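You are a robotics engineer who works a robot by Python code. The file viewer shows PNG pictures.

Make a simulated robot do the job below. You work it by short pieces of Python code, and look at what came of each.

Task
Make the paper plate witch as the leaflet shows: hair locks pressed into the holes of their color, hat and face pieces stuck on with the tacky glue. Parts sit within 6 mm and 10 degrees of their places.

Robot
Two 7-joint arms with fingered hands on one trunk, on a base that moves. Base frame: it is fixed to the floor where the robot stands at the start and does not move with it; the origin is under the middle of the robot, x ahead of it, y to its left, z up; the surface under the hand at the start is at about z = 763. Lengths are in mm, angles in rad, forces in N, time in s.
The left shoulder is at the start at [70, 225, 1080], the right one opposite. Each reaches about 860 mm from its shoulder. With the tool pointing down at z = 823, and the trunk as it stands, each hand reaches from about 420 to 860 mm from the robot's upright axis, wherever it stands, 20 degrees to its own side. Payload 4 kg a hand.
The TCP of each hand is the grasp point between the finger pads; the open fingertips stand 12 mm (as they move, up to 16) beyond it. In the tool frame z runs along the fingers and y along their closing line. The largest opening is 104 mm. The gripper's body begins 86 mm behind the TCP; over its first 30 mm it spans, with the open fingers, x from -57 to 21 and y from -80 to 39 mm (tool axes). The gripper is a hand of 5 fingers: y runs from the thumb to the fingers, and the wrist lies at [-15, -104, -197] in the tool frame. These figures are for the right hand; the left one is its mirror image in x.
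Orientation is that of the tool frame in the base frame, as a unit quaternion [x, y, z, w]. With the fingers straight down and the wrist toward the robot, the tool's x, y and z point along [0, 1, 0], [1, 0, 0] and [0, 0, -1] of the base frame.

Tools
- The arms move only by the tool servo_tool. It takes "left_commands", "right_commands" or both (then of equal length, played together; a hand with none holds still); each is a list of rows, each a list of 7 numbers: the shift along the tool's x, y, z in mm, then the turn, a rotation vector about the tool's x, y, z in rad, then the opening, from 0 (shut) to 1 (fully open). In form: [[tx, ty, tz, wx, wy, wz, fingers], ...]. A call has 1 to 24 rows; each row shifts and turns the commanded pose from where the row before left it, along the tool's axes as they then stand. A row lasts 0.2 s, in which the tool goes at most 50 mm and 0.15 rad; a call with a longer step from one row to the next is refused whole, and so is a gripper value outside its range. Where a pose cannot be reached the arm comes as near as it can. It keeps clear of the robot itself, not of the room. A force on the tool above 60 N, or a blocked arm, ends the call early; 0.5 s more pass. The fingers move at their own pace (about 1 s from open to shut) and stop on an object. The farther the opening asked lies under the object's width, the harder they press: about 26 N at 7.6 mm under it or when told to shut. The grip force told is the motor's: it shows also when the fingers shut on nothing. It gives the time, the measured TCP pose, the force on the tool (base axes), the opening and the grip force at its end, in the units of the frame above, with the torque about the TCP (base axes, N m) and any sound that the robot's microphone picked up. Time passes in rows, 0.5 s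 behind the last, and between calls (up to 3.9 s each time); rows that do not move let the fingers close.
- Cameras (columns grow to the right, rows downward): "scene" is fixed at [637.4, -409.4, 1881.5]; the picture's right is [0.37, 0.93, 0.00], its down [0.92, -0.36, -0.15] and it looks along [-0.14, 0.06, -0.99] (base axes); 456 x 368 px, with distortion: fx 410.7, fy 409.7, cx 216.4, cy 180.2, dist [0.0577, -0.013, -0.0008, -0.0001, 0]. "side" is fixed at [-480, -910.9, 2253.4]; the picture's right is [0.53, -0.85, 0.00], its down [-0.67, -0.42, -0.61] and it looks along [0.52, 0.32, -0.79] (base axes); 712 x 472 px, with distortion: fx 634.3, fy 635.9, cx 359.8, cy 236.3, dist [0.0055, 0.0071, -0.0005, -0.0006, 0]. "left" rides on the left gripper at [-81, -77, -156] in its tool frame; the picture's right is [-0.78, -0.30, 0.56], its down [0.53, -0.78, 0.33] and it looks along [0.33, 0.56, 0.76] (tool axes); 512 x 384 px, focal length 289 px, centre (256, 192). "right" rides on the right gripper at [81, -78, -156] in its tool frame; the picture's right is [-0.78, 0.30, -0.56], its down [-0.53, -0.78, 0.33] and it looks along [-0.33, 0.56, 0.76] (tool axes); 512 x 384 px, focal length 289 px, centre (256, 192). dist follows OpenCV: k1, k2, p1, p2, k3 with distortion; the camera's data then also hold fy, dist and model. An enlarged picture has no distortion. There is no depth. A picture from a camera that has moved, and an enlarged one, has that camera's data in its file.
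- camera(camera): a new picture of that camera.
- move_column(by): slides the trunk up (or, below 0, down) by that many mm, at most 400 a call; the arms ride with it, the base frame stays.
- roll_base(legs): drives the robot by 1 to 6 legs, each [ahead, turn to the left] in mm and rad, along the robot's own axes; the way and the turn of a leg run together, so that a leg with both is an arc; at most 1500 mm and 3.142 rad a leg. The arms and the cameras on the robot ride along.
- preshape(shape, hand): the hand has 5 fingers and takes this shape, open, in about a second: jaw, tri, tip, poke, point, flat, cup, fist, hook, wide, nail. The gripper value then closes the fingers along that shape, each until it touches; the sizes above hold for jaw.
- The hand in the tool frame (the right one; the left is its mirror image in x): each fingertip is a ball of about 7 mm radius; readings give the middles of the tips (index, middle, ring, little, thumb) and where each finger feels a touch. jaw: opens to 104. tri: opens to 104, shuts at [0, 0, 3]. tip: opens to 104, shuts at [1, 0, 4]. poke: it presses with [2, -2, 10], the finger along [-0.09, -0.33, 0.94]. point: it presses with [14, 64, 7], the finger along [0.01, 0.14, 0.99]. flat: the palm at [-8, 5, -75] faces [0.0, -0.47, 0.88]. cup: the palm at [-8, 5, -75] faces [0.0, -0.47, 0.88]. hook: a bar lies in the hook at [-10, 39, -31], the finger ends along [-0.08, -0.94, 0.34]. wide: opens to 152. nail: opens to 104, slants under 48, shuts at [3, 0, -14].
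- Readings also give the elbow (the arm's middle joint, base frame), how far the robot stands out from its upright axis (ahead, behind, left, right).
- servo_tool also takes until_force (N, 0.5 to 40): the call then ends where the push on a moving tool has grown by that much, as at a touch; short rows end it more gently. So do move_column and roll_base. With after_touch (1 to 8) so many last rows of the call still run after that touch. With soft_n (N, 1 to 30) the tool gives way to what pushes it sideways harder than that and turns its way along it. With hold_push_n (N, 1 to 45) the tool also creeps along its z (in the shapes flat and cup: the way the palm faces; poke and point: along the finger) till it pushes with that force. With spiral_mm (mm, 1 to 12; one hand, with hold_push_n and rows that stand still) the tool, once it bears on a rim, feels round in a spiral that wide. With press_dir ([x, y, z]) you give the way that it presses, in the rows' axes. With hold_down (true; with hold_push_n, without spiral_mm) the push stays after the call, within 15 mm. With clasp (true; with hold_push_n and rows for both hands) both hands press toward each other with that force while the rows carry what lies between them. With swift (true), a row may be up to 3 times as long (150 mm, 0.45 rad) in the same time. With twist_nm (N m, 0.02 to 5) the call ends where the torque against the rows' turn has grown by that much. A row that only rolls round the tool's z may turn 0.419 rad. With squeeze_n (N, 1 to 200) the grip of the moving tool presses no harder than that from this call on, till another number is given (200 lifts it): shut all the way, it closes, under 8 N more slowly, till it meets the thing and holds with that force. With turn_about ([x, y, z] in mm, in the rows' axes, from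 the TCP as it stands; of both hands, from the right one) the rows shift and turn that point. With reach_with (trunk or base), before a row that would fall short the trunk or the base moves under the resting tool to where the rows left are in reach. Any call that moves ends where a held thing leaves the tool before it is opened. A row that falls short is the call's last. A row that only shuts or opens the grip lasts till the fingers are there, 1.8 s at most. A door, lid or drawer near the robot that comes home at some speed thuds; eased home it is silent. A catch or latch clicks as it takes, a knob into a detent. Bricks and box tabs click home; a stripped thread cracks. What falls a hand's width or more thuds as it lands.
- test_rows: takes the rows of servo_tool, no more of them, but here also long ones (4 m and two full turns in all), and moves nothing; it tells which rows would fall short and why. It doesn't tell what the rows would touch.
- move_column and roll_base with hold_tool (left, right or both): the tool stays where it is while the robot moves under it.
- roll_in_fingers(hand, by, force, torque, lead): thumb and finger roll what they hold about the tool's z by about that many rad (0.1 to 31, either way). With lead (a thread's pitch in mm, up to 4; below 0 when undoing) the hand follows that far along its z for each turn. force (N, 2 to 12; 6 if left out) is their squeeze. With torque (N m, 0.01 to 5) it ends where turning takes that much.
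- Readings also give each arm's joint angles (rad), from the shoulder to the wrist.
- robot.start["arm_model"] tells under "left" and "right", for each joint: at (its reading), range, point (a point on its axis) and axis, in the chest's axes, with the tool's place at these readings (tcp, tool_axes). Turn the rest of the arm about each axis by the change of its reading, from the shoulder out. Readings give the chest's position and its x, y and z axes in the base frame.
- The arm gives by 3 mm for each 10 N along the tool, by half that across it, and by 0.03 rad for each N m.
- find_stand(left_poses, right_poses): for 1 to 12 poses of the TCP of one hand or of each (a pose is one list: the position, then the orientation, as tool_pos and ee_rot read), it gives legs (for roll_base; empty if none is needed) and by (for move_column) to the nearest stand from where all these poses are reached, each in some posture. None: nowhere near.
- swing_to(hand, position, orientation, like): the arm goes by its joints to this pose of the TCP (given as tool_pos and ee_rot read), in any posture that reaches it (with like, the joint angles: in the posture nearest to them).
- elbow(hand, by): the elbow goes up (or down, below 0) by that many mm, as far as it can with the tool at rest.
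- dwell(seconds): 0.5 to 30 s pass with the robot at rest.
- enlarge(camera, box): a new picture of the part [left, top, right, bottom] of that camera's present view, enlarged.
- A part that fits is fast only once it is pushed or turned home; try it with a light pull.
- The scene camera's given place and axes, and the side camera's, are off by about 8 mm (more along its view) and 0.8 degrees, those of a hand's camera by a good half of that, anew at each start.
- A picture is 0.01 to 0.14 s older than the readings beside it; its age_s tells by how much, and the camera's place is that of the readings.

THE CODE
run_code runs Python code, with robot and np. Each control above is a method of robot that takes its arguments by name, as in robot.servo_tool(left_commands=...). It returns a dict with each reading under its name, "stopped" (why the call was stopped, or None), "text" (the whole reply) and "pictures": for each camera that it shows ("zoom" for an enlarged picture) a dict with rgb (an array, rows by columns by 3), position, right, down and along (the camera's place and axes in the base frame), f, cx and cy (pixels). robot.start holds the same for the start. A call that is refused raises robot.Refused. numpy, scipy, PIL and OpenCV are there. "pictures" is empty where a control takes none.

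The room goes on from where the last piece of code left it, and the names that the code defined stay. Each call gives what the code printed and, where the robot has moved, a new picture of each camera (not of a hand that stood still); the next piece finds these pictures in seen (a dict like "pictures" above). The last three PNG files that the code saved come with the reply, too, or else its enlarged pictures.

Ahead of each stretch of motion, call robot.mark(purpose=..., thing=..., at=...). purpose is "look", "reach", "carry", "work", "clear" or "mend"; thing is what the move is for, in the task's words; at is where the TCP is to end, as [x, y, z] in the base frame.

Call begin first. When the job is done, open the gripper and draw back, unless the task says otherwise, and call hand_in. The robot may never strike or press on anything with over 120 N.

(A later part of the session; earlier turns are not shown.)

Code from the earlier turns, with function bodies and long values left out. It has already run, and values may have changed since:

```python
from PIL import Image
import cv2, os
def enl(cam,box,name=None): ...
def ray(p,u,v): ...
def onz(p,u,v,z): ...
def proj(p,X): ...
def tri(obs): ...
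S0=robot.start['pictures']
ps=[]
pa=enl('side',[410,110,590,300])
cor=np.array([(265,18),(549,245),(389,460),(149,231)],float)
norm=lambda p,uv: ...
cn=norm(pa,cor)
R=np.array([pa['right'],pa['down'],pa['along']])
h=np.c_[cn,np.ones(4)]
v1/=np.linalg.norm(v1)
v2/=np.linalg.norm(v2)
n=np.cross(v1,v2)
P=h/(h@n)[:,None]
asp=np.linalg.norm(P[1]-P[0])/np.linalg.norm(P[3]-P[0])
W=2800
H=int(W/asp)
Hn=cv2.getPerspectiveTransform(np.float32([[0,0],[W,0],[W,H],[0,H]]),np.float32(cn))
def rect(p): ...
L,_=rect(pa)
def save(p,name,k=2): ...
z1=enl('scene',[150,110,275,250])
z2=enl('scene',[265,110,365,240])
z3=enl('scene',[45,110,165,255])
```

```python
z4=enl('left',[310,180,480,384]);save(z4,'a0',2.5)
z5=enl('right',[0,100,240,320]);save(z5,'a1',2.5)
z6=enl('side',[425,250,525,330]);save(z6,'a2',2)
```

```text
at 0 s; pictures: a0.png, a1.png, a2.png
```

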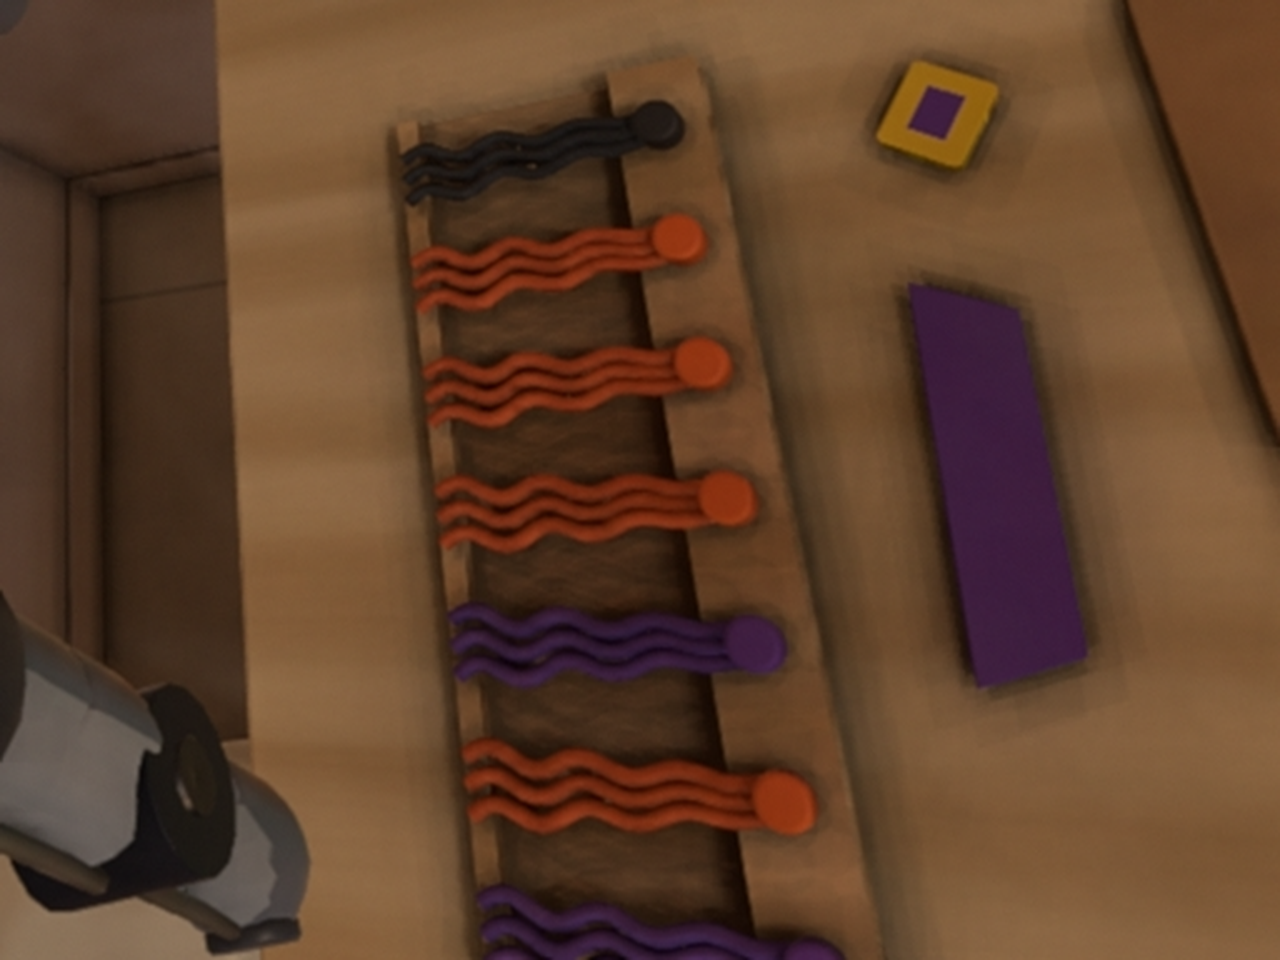

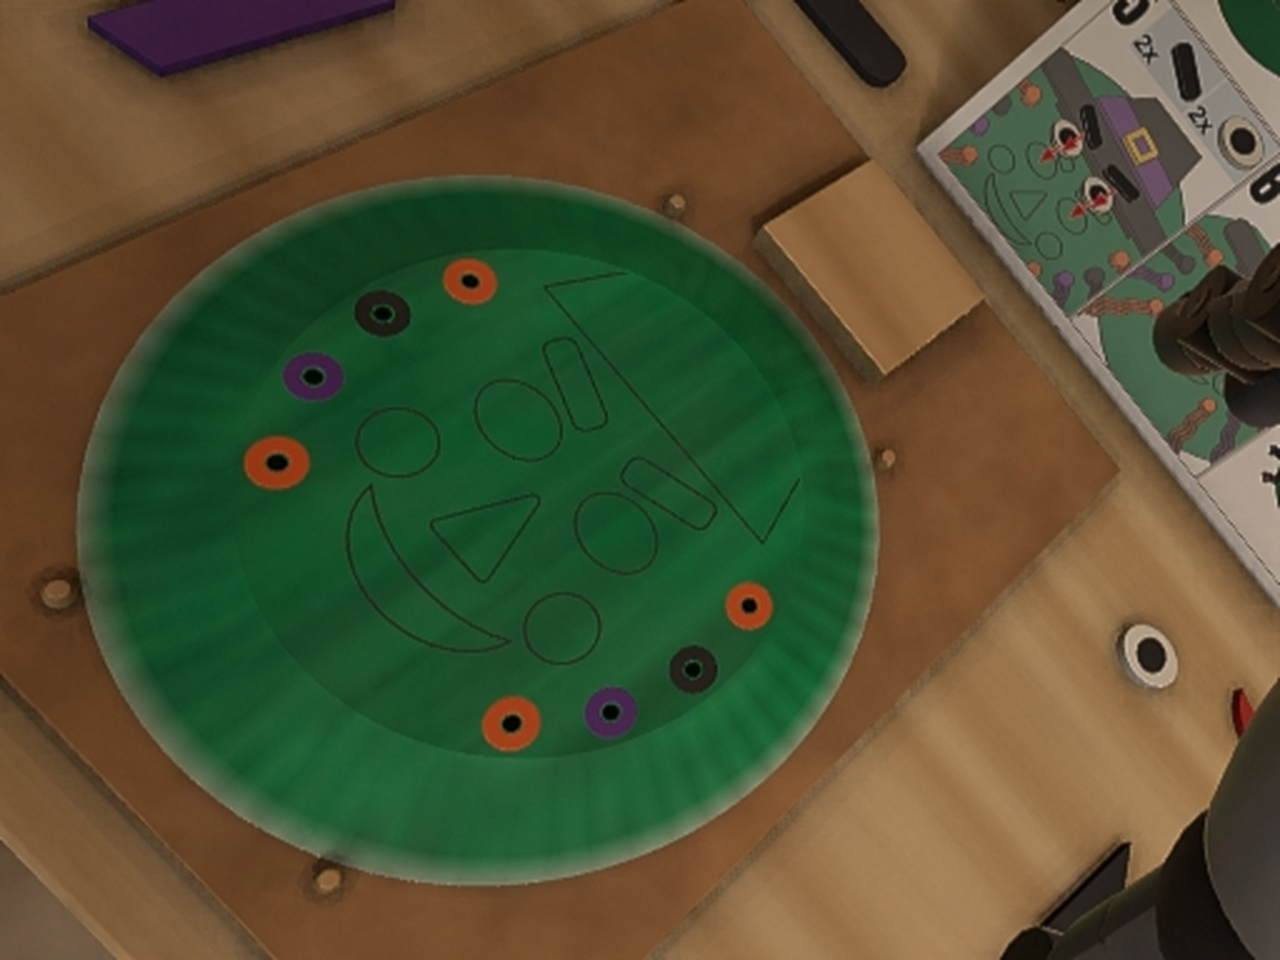

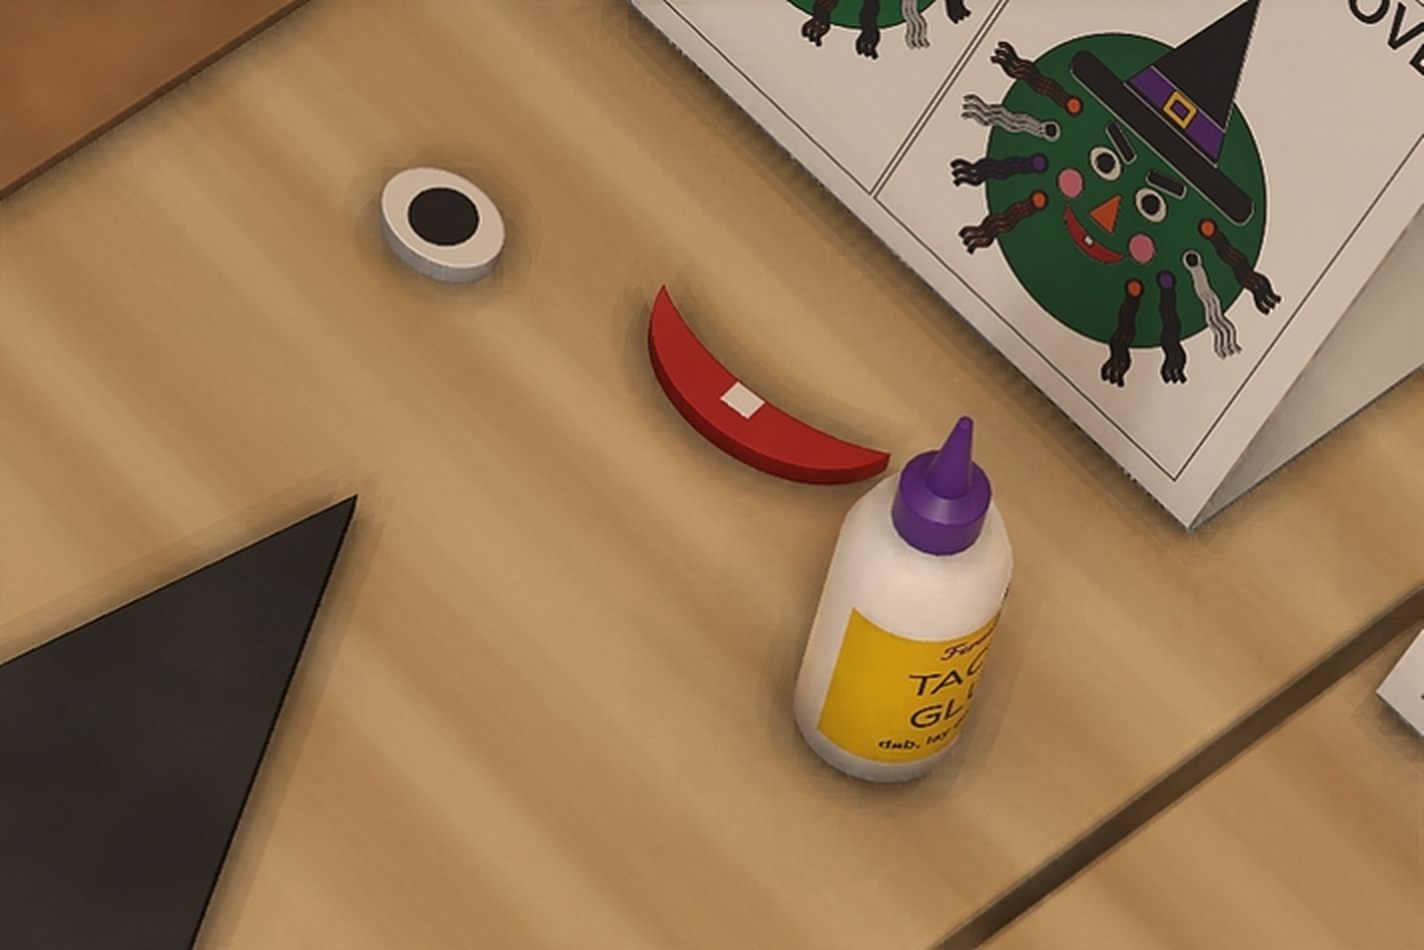

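```python
z7=enl('side',[255,140,345,230]);save(z7,'a0',2)
z8=enl('side',[330,195,450,305]);save(z8,'a1',2)
z9=enl('side',[475,280,510,320]);save(z9,'a2',1.5)
```

```text
at 0 s; pictures: a0.png, a1.png, a2.png
```

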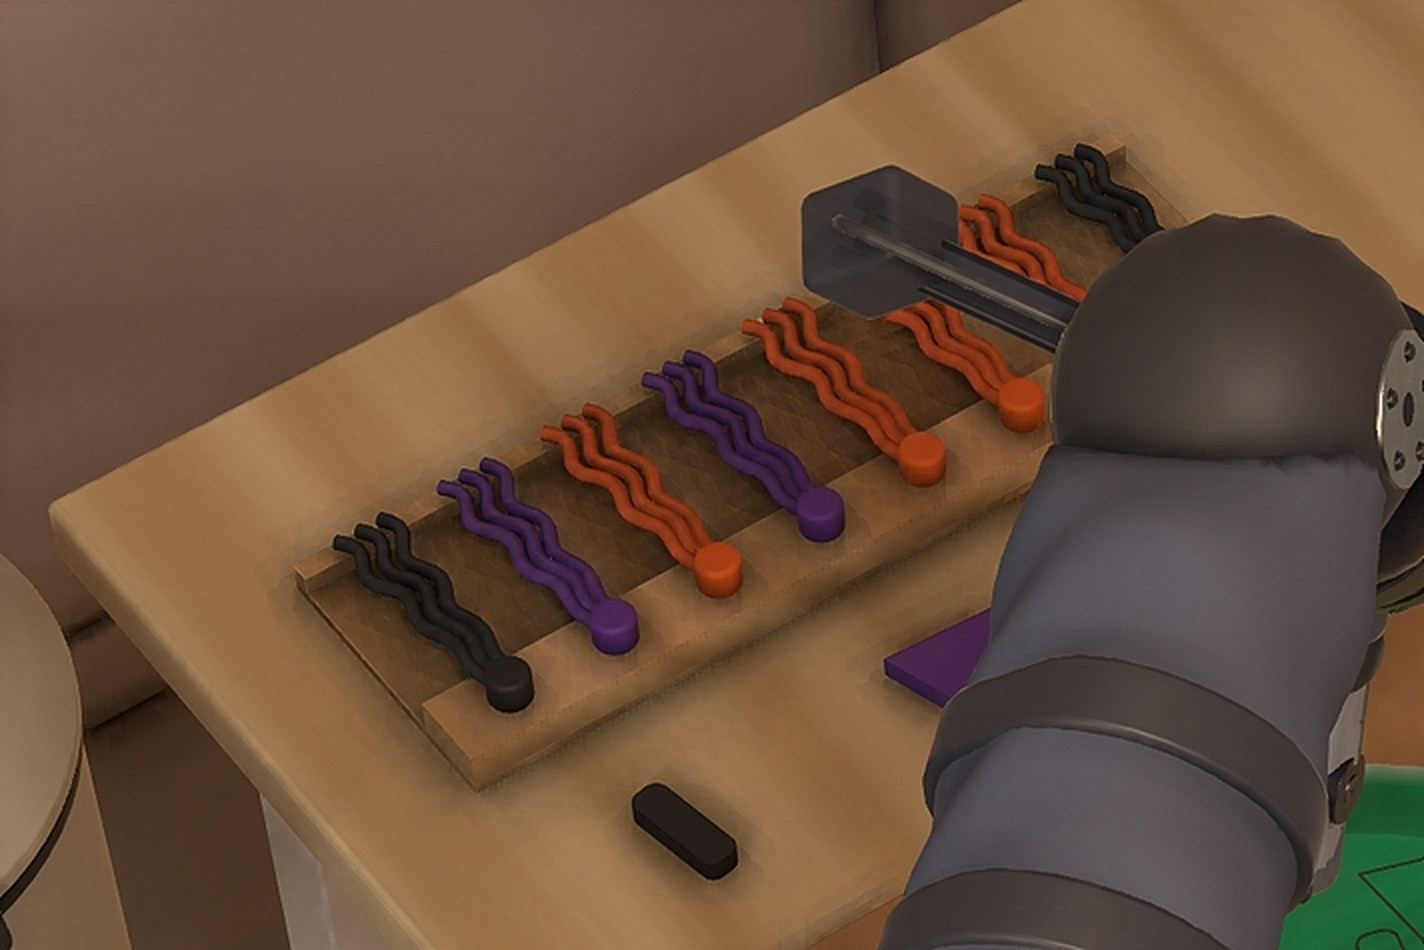

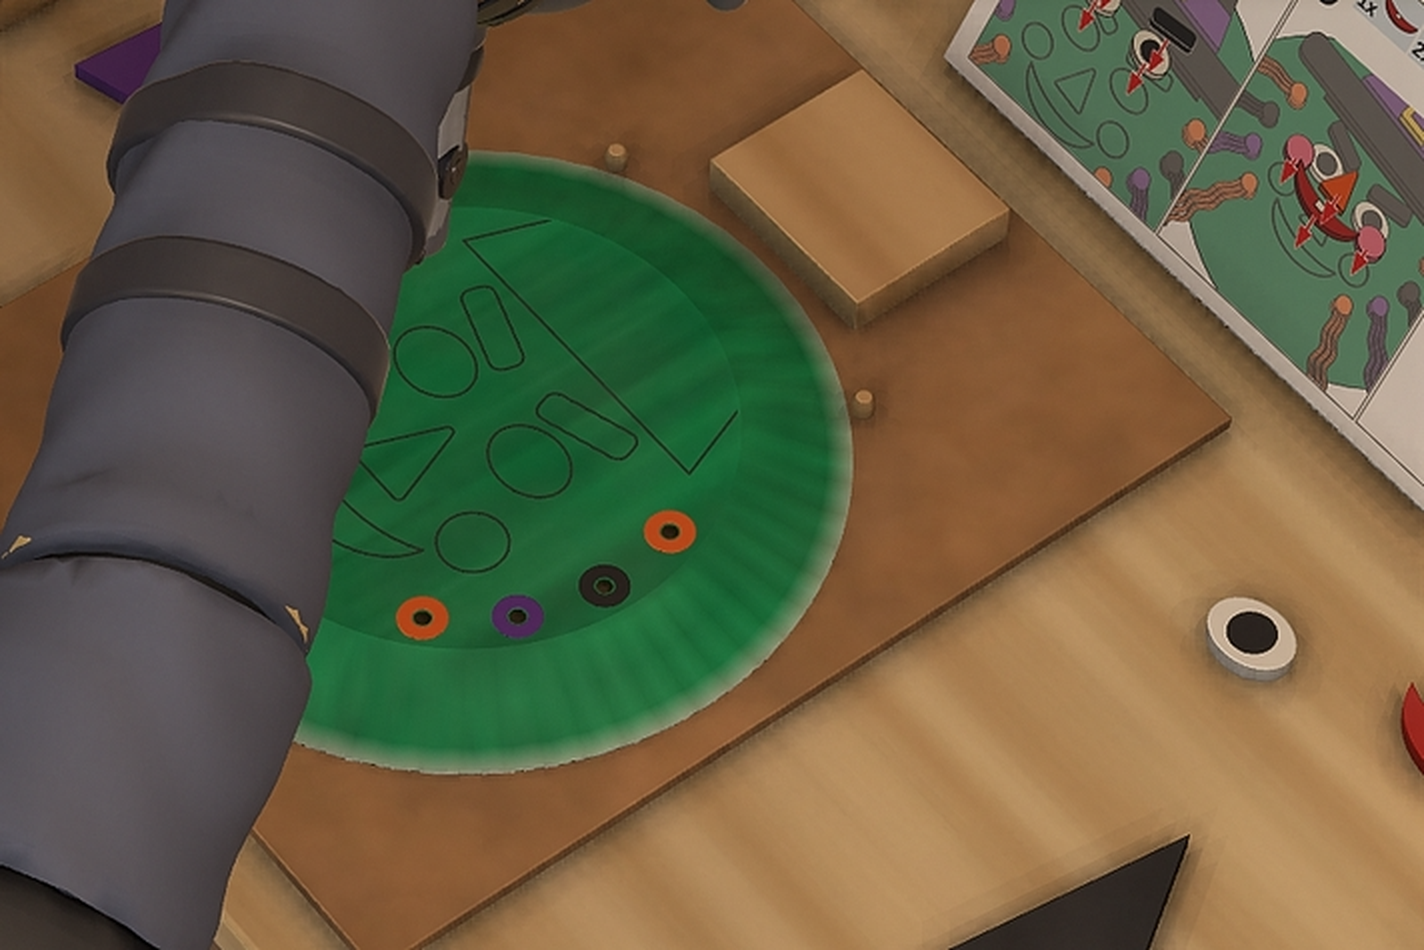

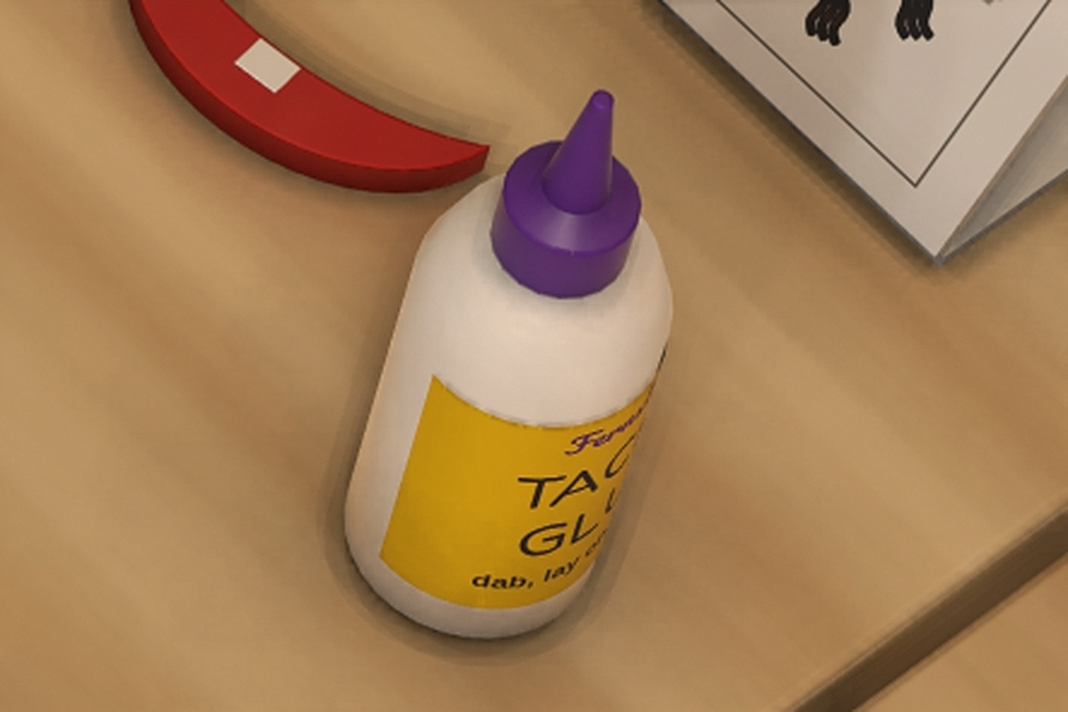

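```python
np.set_printoptions(precision=1,suppress=True,linewidth=150)
def px(u,v,k): return ((u+.5)/k-.5,(v+.5)/k-.5)
# holes: L = robot's left side; index 0 nearest the hat
obsH={
'L0':[(z1,903,537,3),(z5,470,281,2.5)],
'L1':[(z1,913,448,3),(z5,382,313,2.5)],
'L2':[(z1,888,363,3),(z5,313,376,2.5)],
'L3':[(z1,833,293,3),(z5,277,462,2.5)],
'R0':[(z1,455,548,3),(z5,749,605,2.5),(z8,670,531,2)],
'R1':[(z1,442,460,3),(z5,692,669,2.5),(z8,604,585,2)],
'R2':[(z1,462,373,3),(z5,610,712,2.5),(z8,517,616,2)],
'R3':[(z1,513,301,3),(z5,511,723,2.5),(z8,422,617,2)],
'k0':[(z2,612,160,3),(z7,510,674,2)],
'k1':[(z2,619,268,3),(z7,615,615,2)],
'k2':[(z2,626,377,3),(z7,719,560,2),(z4,785,801,2.5)],
'k3':[(z2,632,488,3),(z7,822,504,2),(z4,756,643,2.5)],
'k4':[(z2,640,599,3),(z7,923,450,2),(z4,728,497,2.5)],
'k5':[(z2,646,713,3),(z7,1022,396,2),(z4,703,362,2.5)],
'k6':[(z2,652,827,3),(z4,679,237,2.5)],
'k7':[(z2,659,942,3),(z4,658,122,2.5)],
'eyeA':[(z3,899,921,3),(z5,1149,655,2.5),(z8,1252,632,2)],
'tooth':[(z3,666,988,3),(z6,742,399,2)],
'tip':[(z3,322,895,3),(z6,966,420,2)],
'hattip':[(z3,771,729,3),(z6,357,494,2),(z5,1129,843,2.5)],
'buckle':[(z2,426,929,3),(z4,937,112,2.5)],
}
for k,o in obsH.items():
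    ob=[(p,*px(u,v,s)) for p,u,v,s in o]
    X=tri(ob);print(k,X,[ (proj(p,X)-[u,v])/p['f']*np.linalg.norm(X-p['position']) for p,u,v in ob])
sc=S0['scene']
for n,uv in dict(eyeB=(86,126),browR=(70,153),cheekR=(68,186),cheekL=(244,318),nose=(261,288),brimA=(241,263),brimB=(314,258),browL=(283,137),band=(286,183),tabL=(362,109),tabLf=(377,336),leafA=(228,258),leafB=(68,262)).items():
    print(n,onz(sc,*uv,768))
```

```text
L0 [ 497.8 -281.1  814.7] [array([ 5.8, -2.4]), array([6.5, 4.3])]
L1 [ 471.6 -267.2  817.5] [array([ 5.6, -2.6]), array([6.9, 4.1])]
L2 [ 442.3 -264.4  820. ] [array([ 5.7, -2.7]), array([7.4, 4. ])]
L3 [ 414.1 -272.4  822.2] [array([ 5.9, -2.7]), array([7.8, 4.1])]
R0 [ 447.6 -418.9  799.5] [array([8.2, 0.6]), array([4.5, 8.3]), array([ 0.6, -1.6])]
R1 [ 418.1 -411.9  799.1] [array([8.6, 0.6]), array([4.5, 8.7]), array([ 0.9, -1.5])]
R2 [ 392.9 -394.8  799.6] [array([8.8, 0.5]), array([4.3, 9.4]), array([ 1.4, -1.7])]
R3 [ 376.1 -369.6  800.7] [array([9. , 0.3]), array([4.2, 9.9]), array([ 1.8, -1.9])]
k0 [439.  -67.9 813.6] [array([ 3.7, -3.3]), array([4.3, 1.8])]
k1 [471.8 -80.4 814.6] [array([ 3.4, -3.1]), array([4. , 1.7])]
k2 [509.8 -83.3 804.5] [array([11.8,  1. ]), array([-0.5,  0.9]), array([15.5,  1.8])]
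k3 [542.7 -96.1 804.9] [array([11.6,  1. ]), array([-0.9,  0.8]), array([14.7,  0.7])]
k4 [ 575.8 -108.3  804.6] [array([11.1,  1.4]), array([-1.5,  0.6]), array([14., -0.])]
k5 [ 608.9 -120.8  804.4] [array([11. ,  1.3]), array([-1.6,  0.7]), array([13.4, -0.8])]
k6 [ 642.1 -131.7  798.2] [array([11.1,  1.7]), array([13. ,  0.9])]
k7 [ 674.9 -144.3  799.3] [array([11. ,  1.5]), array([12.5,  0.3])]
eyeA [ 524.3 -593.6  779.2] [array([7.8, 2.4]), array([4.6, 7.5]), array([-0.5, -0.6])]
tooth [ 511.1 -679.4  785.1] [array([ 1.3, -1.4]), array([ 1.8, -0. ])]
tip [ 457.2 -740.7  896.1] [array([ 2., -2.]), array([ 2.6, -0.1])]
hattip [ 445.  -612.6  777.4] [array([8.1, 2.5]), array([ 0.4, -0.3]), array([4.3, 7.9])]
buckle [ 646.5 -206.1  770.6] [array([9.2, 3.8]), array([13.4,  2.7])]
eyeB [ 199.6 -625.9  768. ]
browR [ 256.4 -691.6  768. ]
cheekR [ 341.7 -726.   768. ]
cheekL [ 839.  -412.6  768. ]
nose [ 785.8 -342.4  768. ]
brimA [ 707.1 -366.8  768. ]
brimB [ 766.  -181.9  768. ]
browL [ 430.8 -127.8  768. ]
band [ 553.3 -171.   768. ]
tabL [438.4 107.7 768. ]
tabLf [1002.6 -113.1  768. ]
leafA [ 682.3 -394.   768. ]
leafB [ 534.7 -789.8  768. ]
at 0 s; pictures: none, as the robot has not moved
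```

```python
z10=enl('scene',[225,240,325,335]);save(z10,'a0',2.5)
z11=enl('right',[90,20,260,140]);save(z11,'a1',2.5)
z12=enl('left',[352,5,512,165]);save(z12,'a2',2.5)
```

```text
at 0 s; pictures: a0.png, a1.png, a2.png
```

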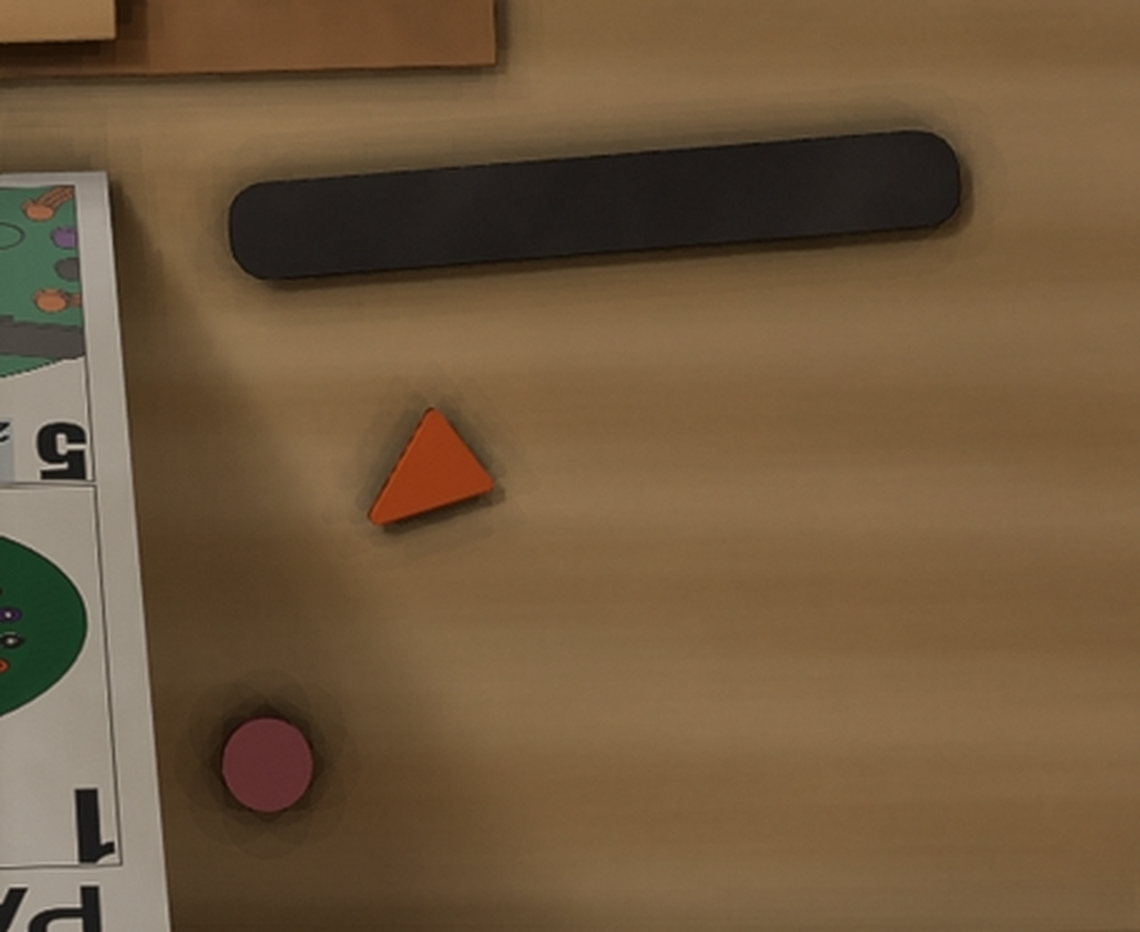

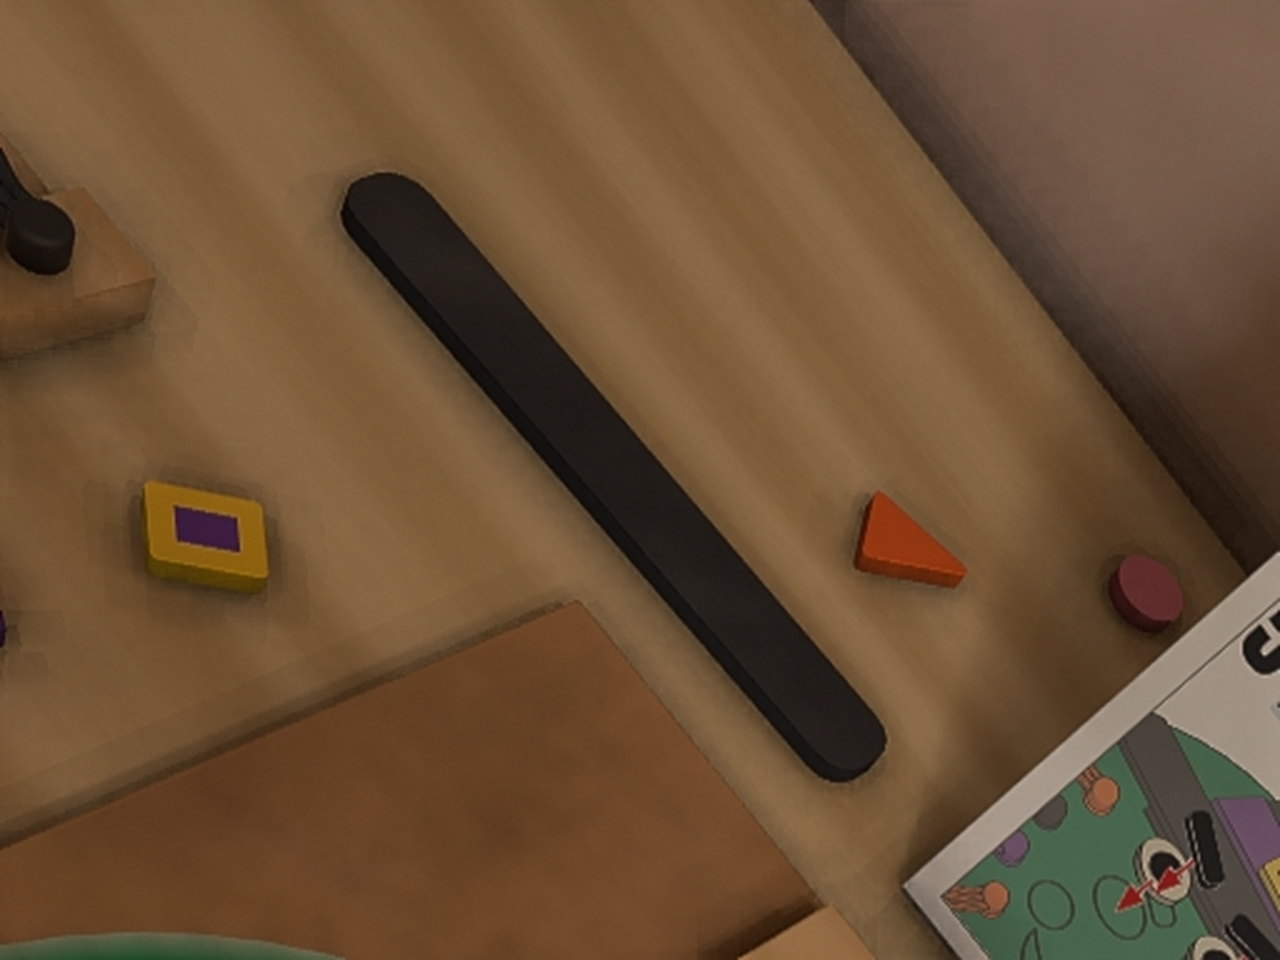

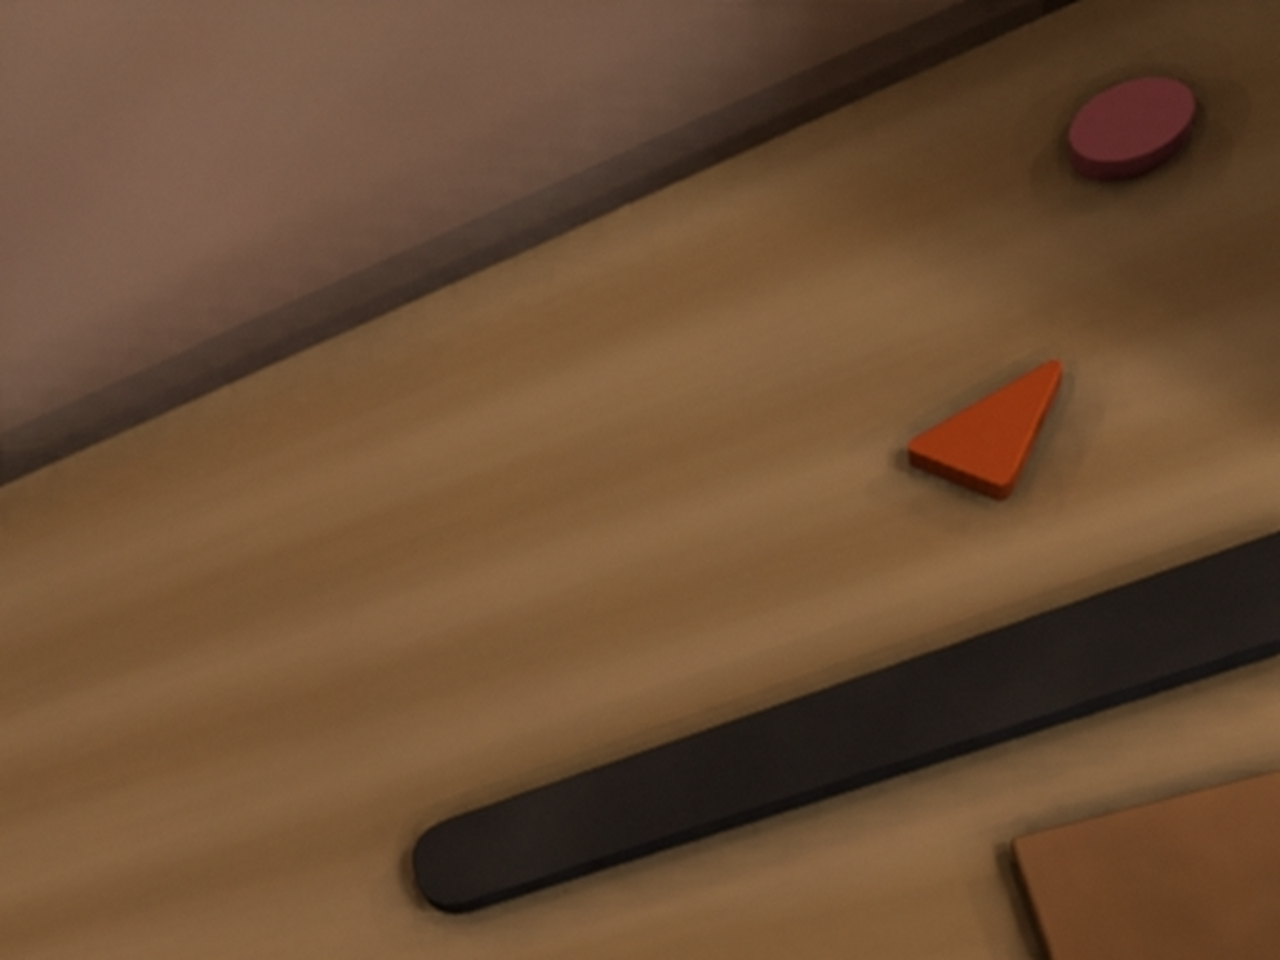

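```python
z13=enl('side',[380,280,490,375]);save(z13,'a0',2)
z14=enl('right',[0,0,130,110]);save(z14,'a1',2.5)
z15=enl('right',[165,230,345,384]);save(z15,'a2',2.5)
```

```text
at 0 s; pictures: a0.png, a1.png, a2.png
```

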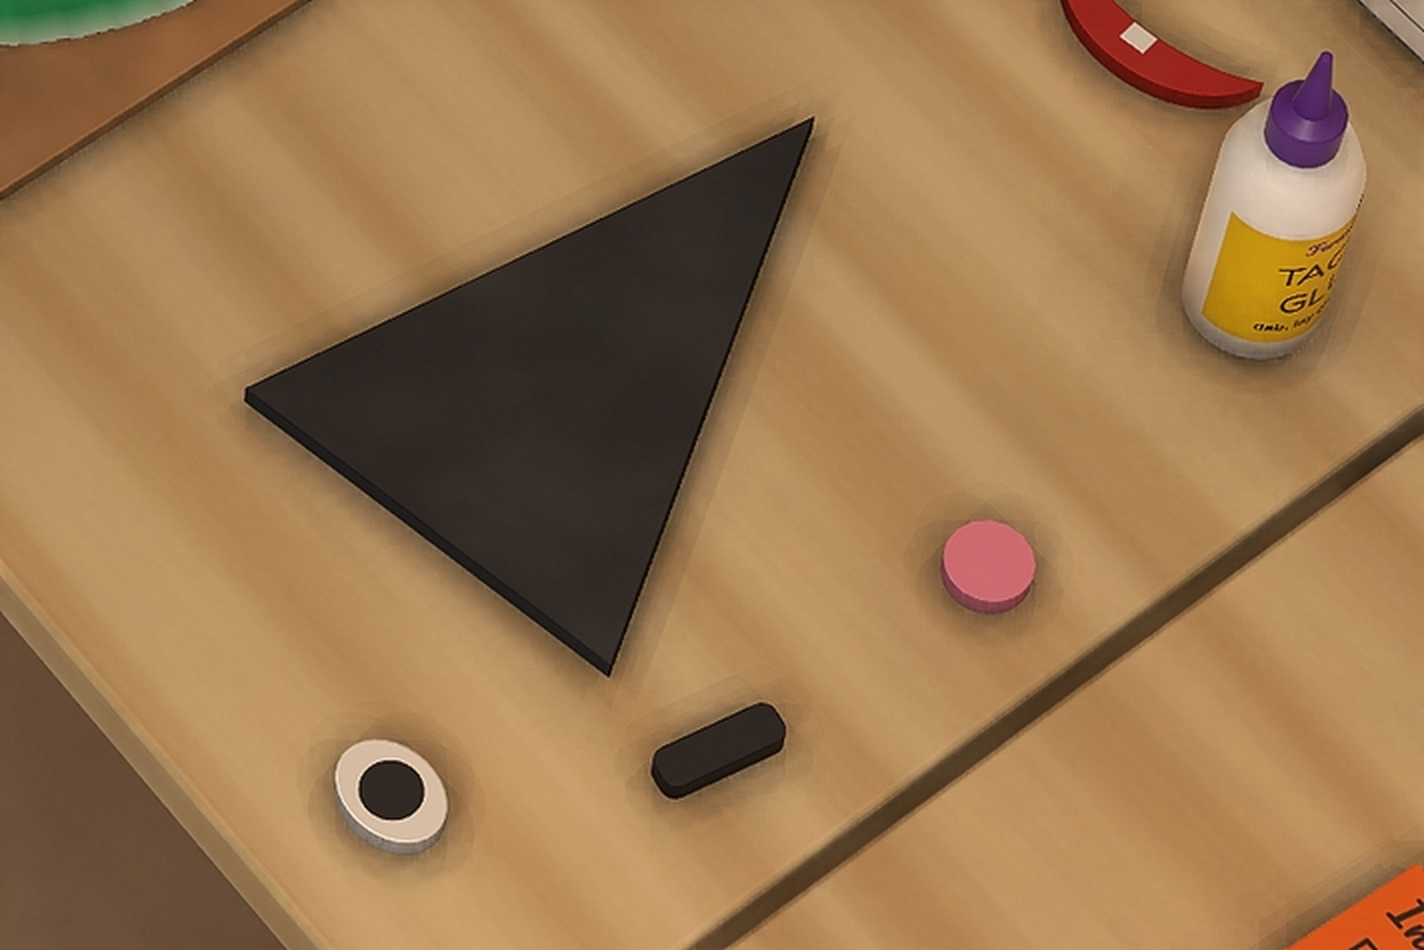

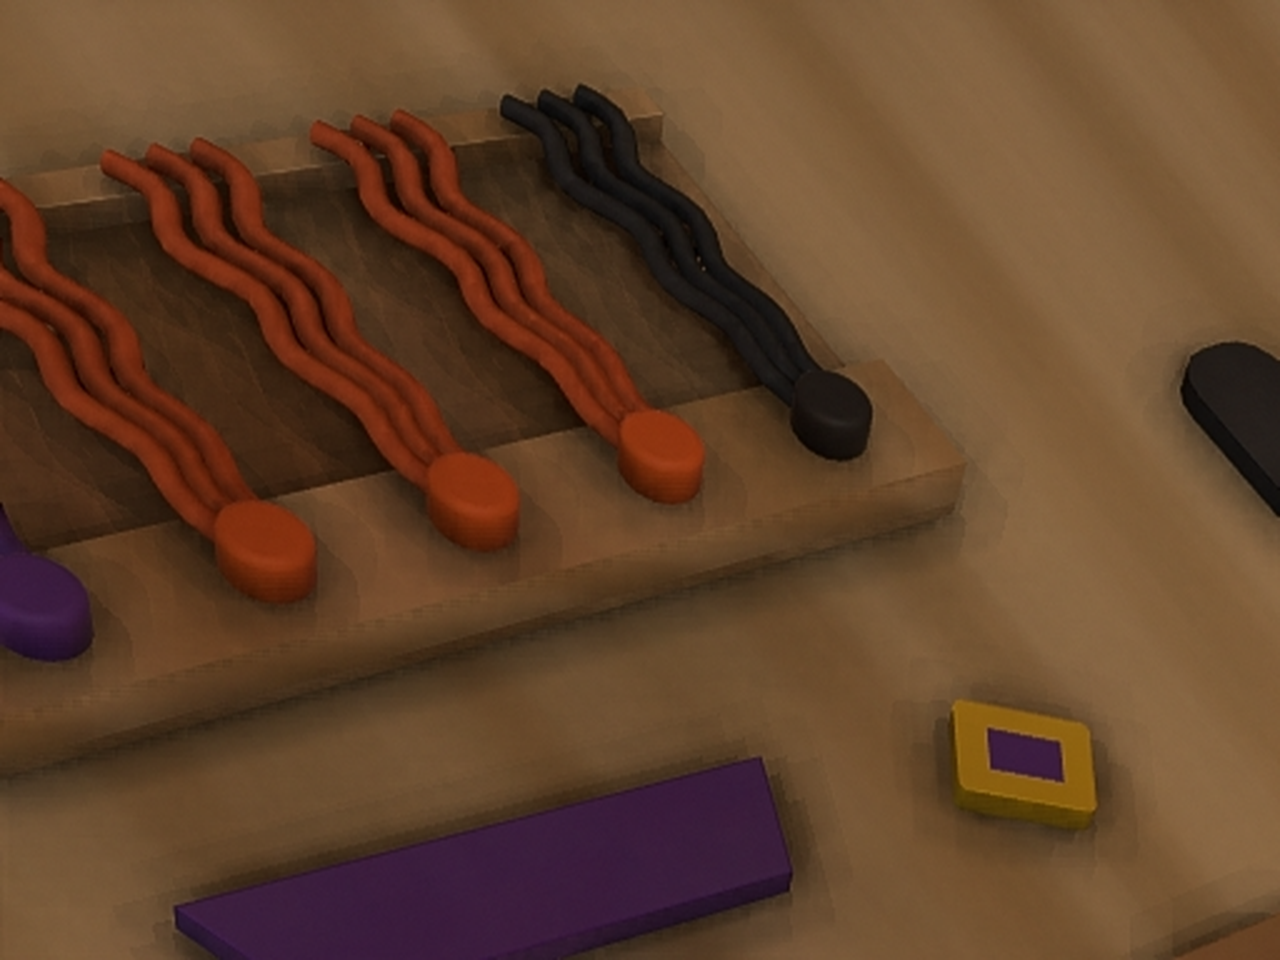

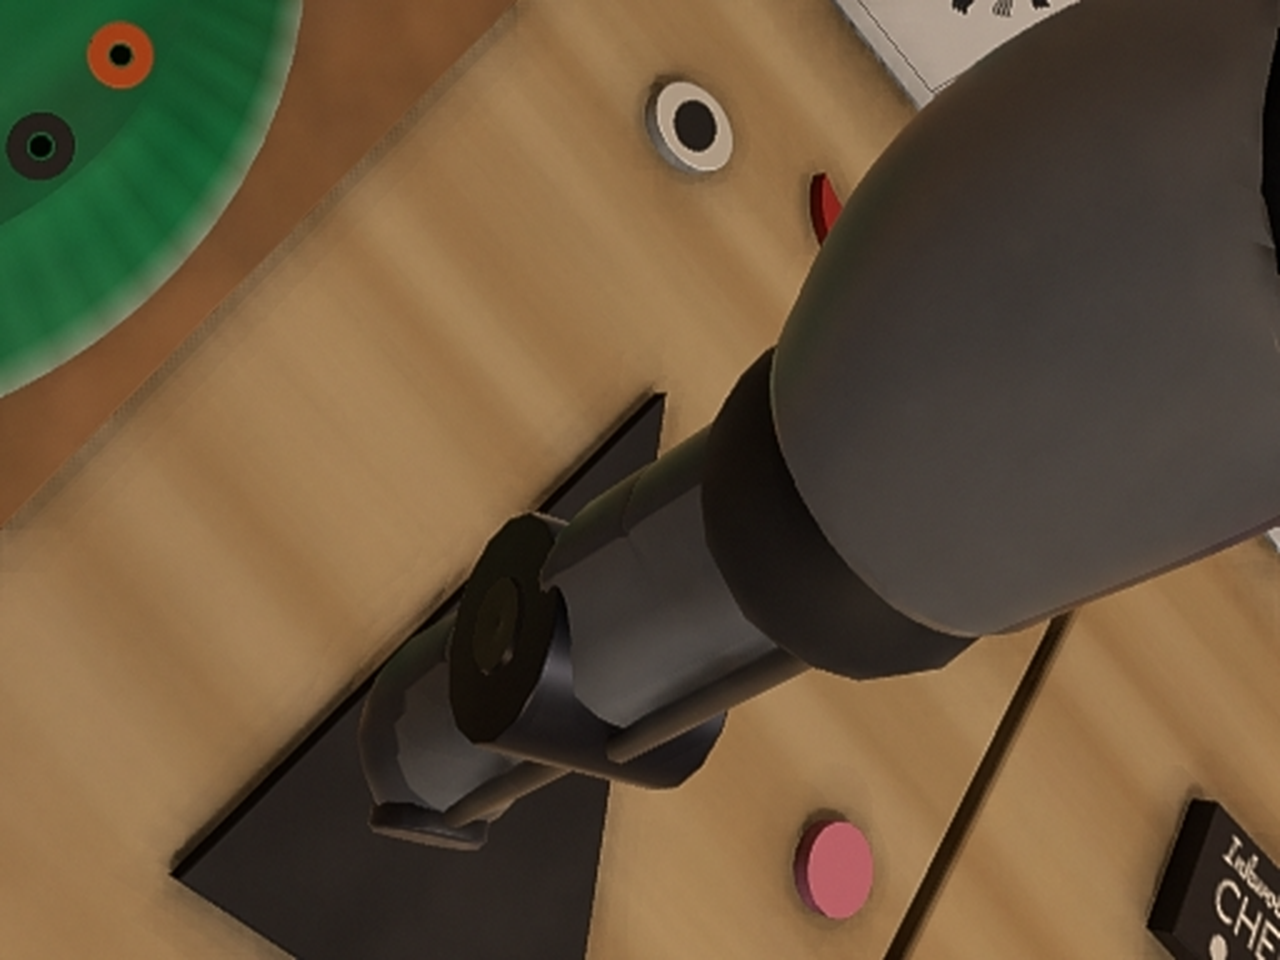

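```python
from scipy.spatial.transform import Rotation as Rot
from scipy.optimize import least_squares
for p in (z1,z2,z3,z10,S0['scene']): p['cam']='scene';p['pid']='scene'
for p in (z6,z7,z8,z9,z13,ps[2],S0['side']): p['cam']='side';p['pid']='side'
for p in (z4,z12,S0['left']): p['cam']='left';p['pid']='left0'
for p in (z5,z11,z14,z15,S0['right']): p['cam']='right';p['pid']='right0'
def add(d):
    for k,o in d.items(): obsH.setdefault(k,[]).extend(o)
add({
'pegNL':[(z1,831,121,3),(z5,56,592,2.5)],'pegNR':[(z1,506,130,3),(z5,328,880,2.5)],
'pegFL':[(z1,883,804,3),(z5,676,203,2.5),(z8,616,151,2)],'pegFR':[(z1,485,815,3),(z5,886,458,2.5),(z8,863,398,2)],
'blkNL':[(z1,806,861,3),(z5,760,229,2.5),(z8,711,163,2)],'blkNR':[(z1,570,867,3),(z5,884,373,2.5),(z8,858,302,2)],
'blkFL':[(z1,812,1068,3),(z5,873,160,2.5),(z8,864,70,2)],'blkFR':[(z1,573,1074,3),(z5,986,299,2.5),(z8,1009,210,2)],
'brdFR':[(z1,266,1112,3),(z5,1120,468,2.5),(z8,1229,421,2)],
'brdFL':[(z1,1119,1087,3),(z11,579,602,2.5),(z12,1016,840,2.5)],
'PhatL':[(z1,863,595,3),(z5,545,287,2.5),(z8,465,241,2)],'PhatR':[(z1,499,604,3),(z5,763,543,2.5),(z8,690,473,2)],
'PmouL':[(z1,773,341,3),(z5,372,486,2.5)],'PmouR':[(z1,578,345,3),(z5,510,641,2.5),(z8,423,550,2)],
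'PchkR':[(z1,557,389,3),(z5,562,628,2.5),(z8,473,542,2)],'PchkL':[(z1,795,383,3),(z5,398,442,2.5)],
'PeyeR':[(z1,603,488,3),(z5,616,532,2.5),(z8,529,461,2)],'PeyeL':[(z1,755,484,3),(z5,518,420,2.5),(z8,435,362,2)],
'bandNL':[(z2,476,470,3),(z4,980,686,2.5),(z14,176,907,2.5),(z7,885,659,2)],
'bandFL':[(z2,471,783,3),(z4,911,284,2.5),(z14,762,757,2.5)],
'bandFS':[(z2,396,750,3),(z4,1018,309,2.5),(z14,792,873,2.5)],
'bandNS':[(z2,400,494,3),(z4,1086,655,2.5),(z5,161,66,2.5)],
'buckle':[(z14,1025,755,2.5)],
'k4':[(z14,265,534,2.5)],'k5':[(z14,472,483,2.5)],'k6':[(z14,661,438,2.5)],'k7':[(z14,832,399,2.5)],
'cheekL':[(z10,267,764,2.5),(z11,1149,588,2.5),(z12,1132,120,2.5)],
'cheekR':[(z3,404,585,3),(z13,989,560,2),(z15,839,869,2.5)],
'eyeB':[(z3,534,127,3),(z13,391,790,2)],
'hatL':[(z3,850,239,3),(z13,246,388,2),(z15,174,876,2.5)],'hatR':[(z3,513,312,3),(z13,610,662,2)],
'noseA':[(z10,370,520,2.5),(z11,965,570,2.5),(z12,1059,361,2.5),(ps[2],338,121,2)],
'noseL':[(z10,492,486,2.5),(z11,877,493,2.5),(z12,909,448,2.5),(ps[2],229,60,2)],
'noseR':[(z10,432,408,2.5),(z11,857,556,2.5),(z12,1006,486,2.5),(ps[2],203,131,2)],
})
OBS=[]
for k,o in obsH.items():
    for p,u,v,s in o: OBS.append((k,p,*px(u,v,s),0.6))
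CAL={c:np.zeros(6) for c in ('scene','side','left','right')}
PCAL={}
def camR(p): 
    R=np.array([p['right'],p['down'],p['along']]).T
    U_,_,V_=np.linalg.svd(R);return U_@V_
def corr(p,c=None,pc=None):
    if c is None: c=CAL[p['cam']]
    if pc is None: pc=PCAL.get(p['pid'],np.zeros(6))
    R=p.get('_R')
    if R is None: R=p['_R']=camR(p)
    c=c+pc
    q={k:p[k] for k in ('f','cx','cy','fy','dist','rgb') if k in p}
    q['position']=np.array(p['position'])+R@c[:3];R2=R@Rot.from_rotvec(c[3:]/1000).as_matrix()
    q['right'],q['down'],q['along']=R2.T
    return q
def grp(k):
    if k[0] in 'LRP' : return 'plate'
    if k[0]=='k': return 'lock'
    for g in ('peg','blk','brd'): 
        if k.startswith(g): return g
    if k.startswith(('hat','band')): return 'thin'
    if k.startswith(('eye','cheek','nose','tooth','buckle')): return 'face'
    return None
PTS={};ZG={}
EXTRA=[]
def bundle(verbose=True):
    global PTS
    names=sorted({o[0] for o in OBS})
    for n in names:
        if n not in PTS:
            ob=[(corr(p),u,v) for k,p,u,v,s in OBS if k==n]
            PTS[n]=tri(ob) if len(ob)>1 else onz(*ob[0],ZG.get(grp(n),780))
    gs=sorted({grp(n) for n in names}-{None})
    pids=sorted({o[1]['pid'] for o in OBS if o[1]['cam'] in('left','right')})
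    cams=list(CAL)
    x0=np.concatenate([CAL[c] for c in cams]+[PCAL.get(i,np.zeros(6)) for i in pids]+[PTS[n] for n in names]+[[ZG.get(g,780) for g in gs]])
    ni={n:i for i,n in enumerate(names)}
    byp={}
    for k,p,u,v,s in OBS: byp.setdefault(id(p),[p,[],[],[]]);b=byp[id(p)];b[1].append(ni[k]);b[2].append((u,v));b[3].append(s)
    def un(x):
        C={c:x[6*i:6*i+6] for i,c in enumerate(cams)};o=24
        PC={c:x[o+6*i:o+6*i+6] for i,c in enumerate(pids)};o+=6*len(pids)
        P=x[o:o+3*len(names)].reshape(-1,3);o+=3*len(names)
        return C,PC,P,dict(zip(gs,x[o:]))
    gi=[(ni[n],grp(n)) for n in names if grp(n)]
    def f(x):
        C,PC,P,Z=un(x);r=[]
        for p,ix,uv,s in byp.values():
            q=corr(p,C[p['cam']],PC.get(p['pid'],np.zeros(6)))
            r.append(((proj(q,P[ix])-uv)/np.array(s)[:,None]).ravel())
        for c in cams: r.append(C[c]/([8,8,14,10,10,10] if c in('scene','side') else [4,4,6,6,6,6]))
        for i in pids: r.append(PC[i]/[.6,.6,.6,1.5,1.5,1.5])
        r.append([(P[i,2]-Z[g])/(0.15 if g in('plate','lock') else 0.4) for i,g in gi])
        r.append([(Z['face']-768.5)/ZPRI])
        for e in EXTRA: r.append(e(C,PC,{n:P[i] for n,i in ni.items()},Z))
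        return np.concatenate(r)
    s=least_squares(f,x0,loss='soft_l1',f_scale=1.5,x_scale=1.0)
    C,PC,P,Z=un(s.x);CAL.update(C);PCAL.update(PC);ZG.update(Z)
    for n in names: PTS[n]=P[ni[n]]
    cov=np.linalg.pinv(s.jac.T@s.jac);sd=un(np.sqrt(np.diag(cov)))
    if verbose:
        for c in cams: print(c,CAL[c],'sd',sd[0][c])
        print({g:(round(Z[g],1),round(sd[3][g],1)) for g in gs},'cost',round(s.cost,1),len(s.fun),'sd L0',sd[2][ni['L0']])
        for k,p,u,v,sg in OBS:
            e=proj(corr(p),PTS[k])-[u,v]
            if np.linalg.norm(e)>3*sg: print('  out',k,p['pid'],e)
    return s
ZPRI=2.
bundle()
for n in PTS: print(n,PTS[n])
```

```text
scene [  3.1  -3.7 -11.5  -8.8  14.4   9.3] sd [4.  4.8 5.9 4.  2.7 3.5]
side [ 2.8  1.8  0.9  0.7 -3.7 -3.9] sd [ 4.9  3.6 10.   1.5  2.5  3.1]
left [ 1.7 -0.8  7.6 -0.3 -0.   2. ] sd [3.2 3.  3.  3.7 5.1 3.5]
right [-0.7  0.6 -2.7 -1.9 -6.5 -1.6] sd [2.7 2.9 3.2 2.6 2.7 3. ]
{'blk': (np.float64(783.1), np.float64(2.0)), 'brd': (np.float64(767.1), np.float64(2.1)), 'face': (np.float64(768.9), np.float64(1.9)), 'lock': (np.float64(788.0), np.float64(2.0)), 'peg': (np.float64(775.5), np.float64(2.1)), 'plate': (np.float64(784.3), np.float64(2.0)), 'thin': (np.float64(768.5), np.float64(2.0))} cost 38.9 377 sd L0 [3.2 3.  2. ]
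L0 [ 507.7 -267.9  784.3]
L1 [ 480.6 -252.7  784.3]
L2 [ 449.8 -249.2  784.3]
L3 [ 419.9 -257.3  784.3]
PchkL [ 444.1 -281.7  784.3]
PchkR [ 414.9 -358.5  784.3]
PeyeL [ 471.4 -308.1  784.3]
PeyeR [ 453.  -356.8  784.3]
PhatL [ 521.1 -288.8  784.3]
PhatR [ 477.  -404.7  784.3]
PmouL [ 427.4 -283.4  784.3]
PmouR [ 403.4 -346.3  784.3]
R0 [ 453.2 -411.2  784.3]
R1 [ 423.  -404.1  784.3]
R2 [ 397.4 -386.5  784.3]
R3 [ 380.6 -360.6  784.3]
bandFL [ 618.4 -165.4  768.6]
bandFS [ 600.4 -183.1  768.4]
bandNL [ 526.  -122.7  768.6]
bandNS [ 524.3 -147.7  768.5]
blkFL [ 661.9 -366.1  783. ]
blkFR [ 633.2 -440.4  783.2]
blkNL [ 596.9 -341.7  782.8]
blkNR [ 569.9 -415.8  783.2]
brdFL [ 708.1 -271.6  767.3]
brdFR [ 605.2 -541.8  767. ]
buckle [ 656.  -197.6  768.9]
cheekL [ 854.9 -401.2  769. ]
cheekR [ 350.5 -710.2  769. ]
eyeA [ 529.3 -588.5  768.9]
eyeB [ 209.2 -610.1  768.9]
hatL [ 291.5 -518.1  768.3]
hatR [ 271.4 -640.2  768.5]
hattip [ 448.7 -607.3  768.6]
k0 [451.1 -44.9 788. ]
k1 [485.  -57.3 788. ]
k2 [518.4 -70.2 788. ]
k3 [552.1 -83.2 788. ]
k4 [585.8 -95.9 788. ]
k5 [ 619.5 -108.5  788. ]
k6 [ 653.3 -121.2  788. ]
k7 [ 686.7 -134.1  788. ]
noseA [ 807.3 -350.5  769.1]
noseL [ 811.3 -316.9  768.7]
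noseR [ 786.3 -323.4  768.8]
pegFL [ 589.1 -308.6  775.6]
pegFR [ 540.8 -435.2  775.5]
pegNL [ 360.6 -233.2  775.5]
pegNR [ 320.4 -340.   775.5]
tip [ 463.1 -734.   884.7]
tooth [ 520.  -671.8  769. ]
at 0 s; pictures: none, as the robot has not moved
```

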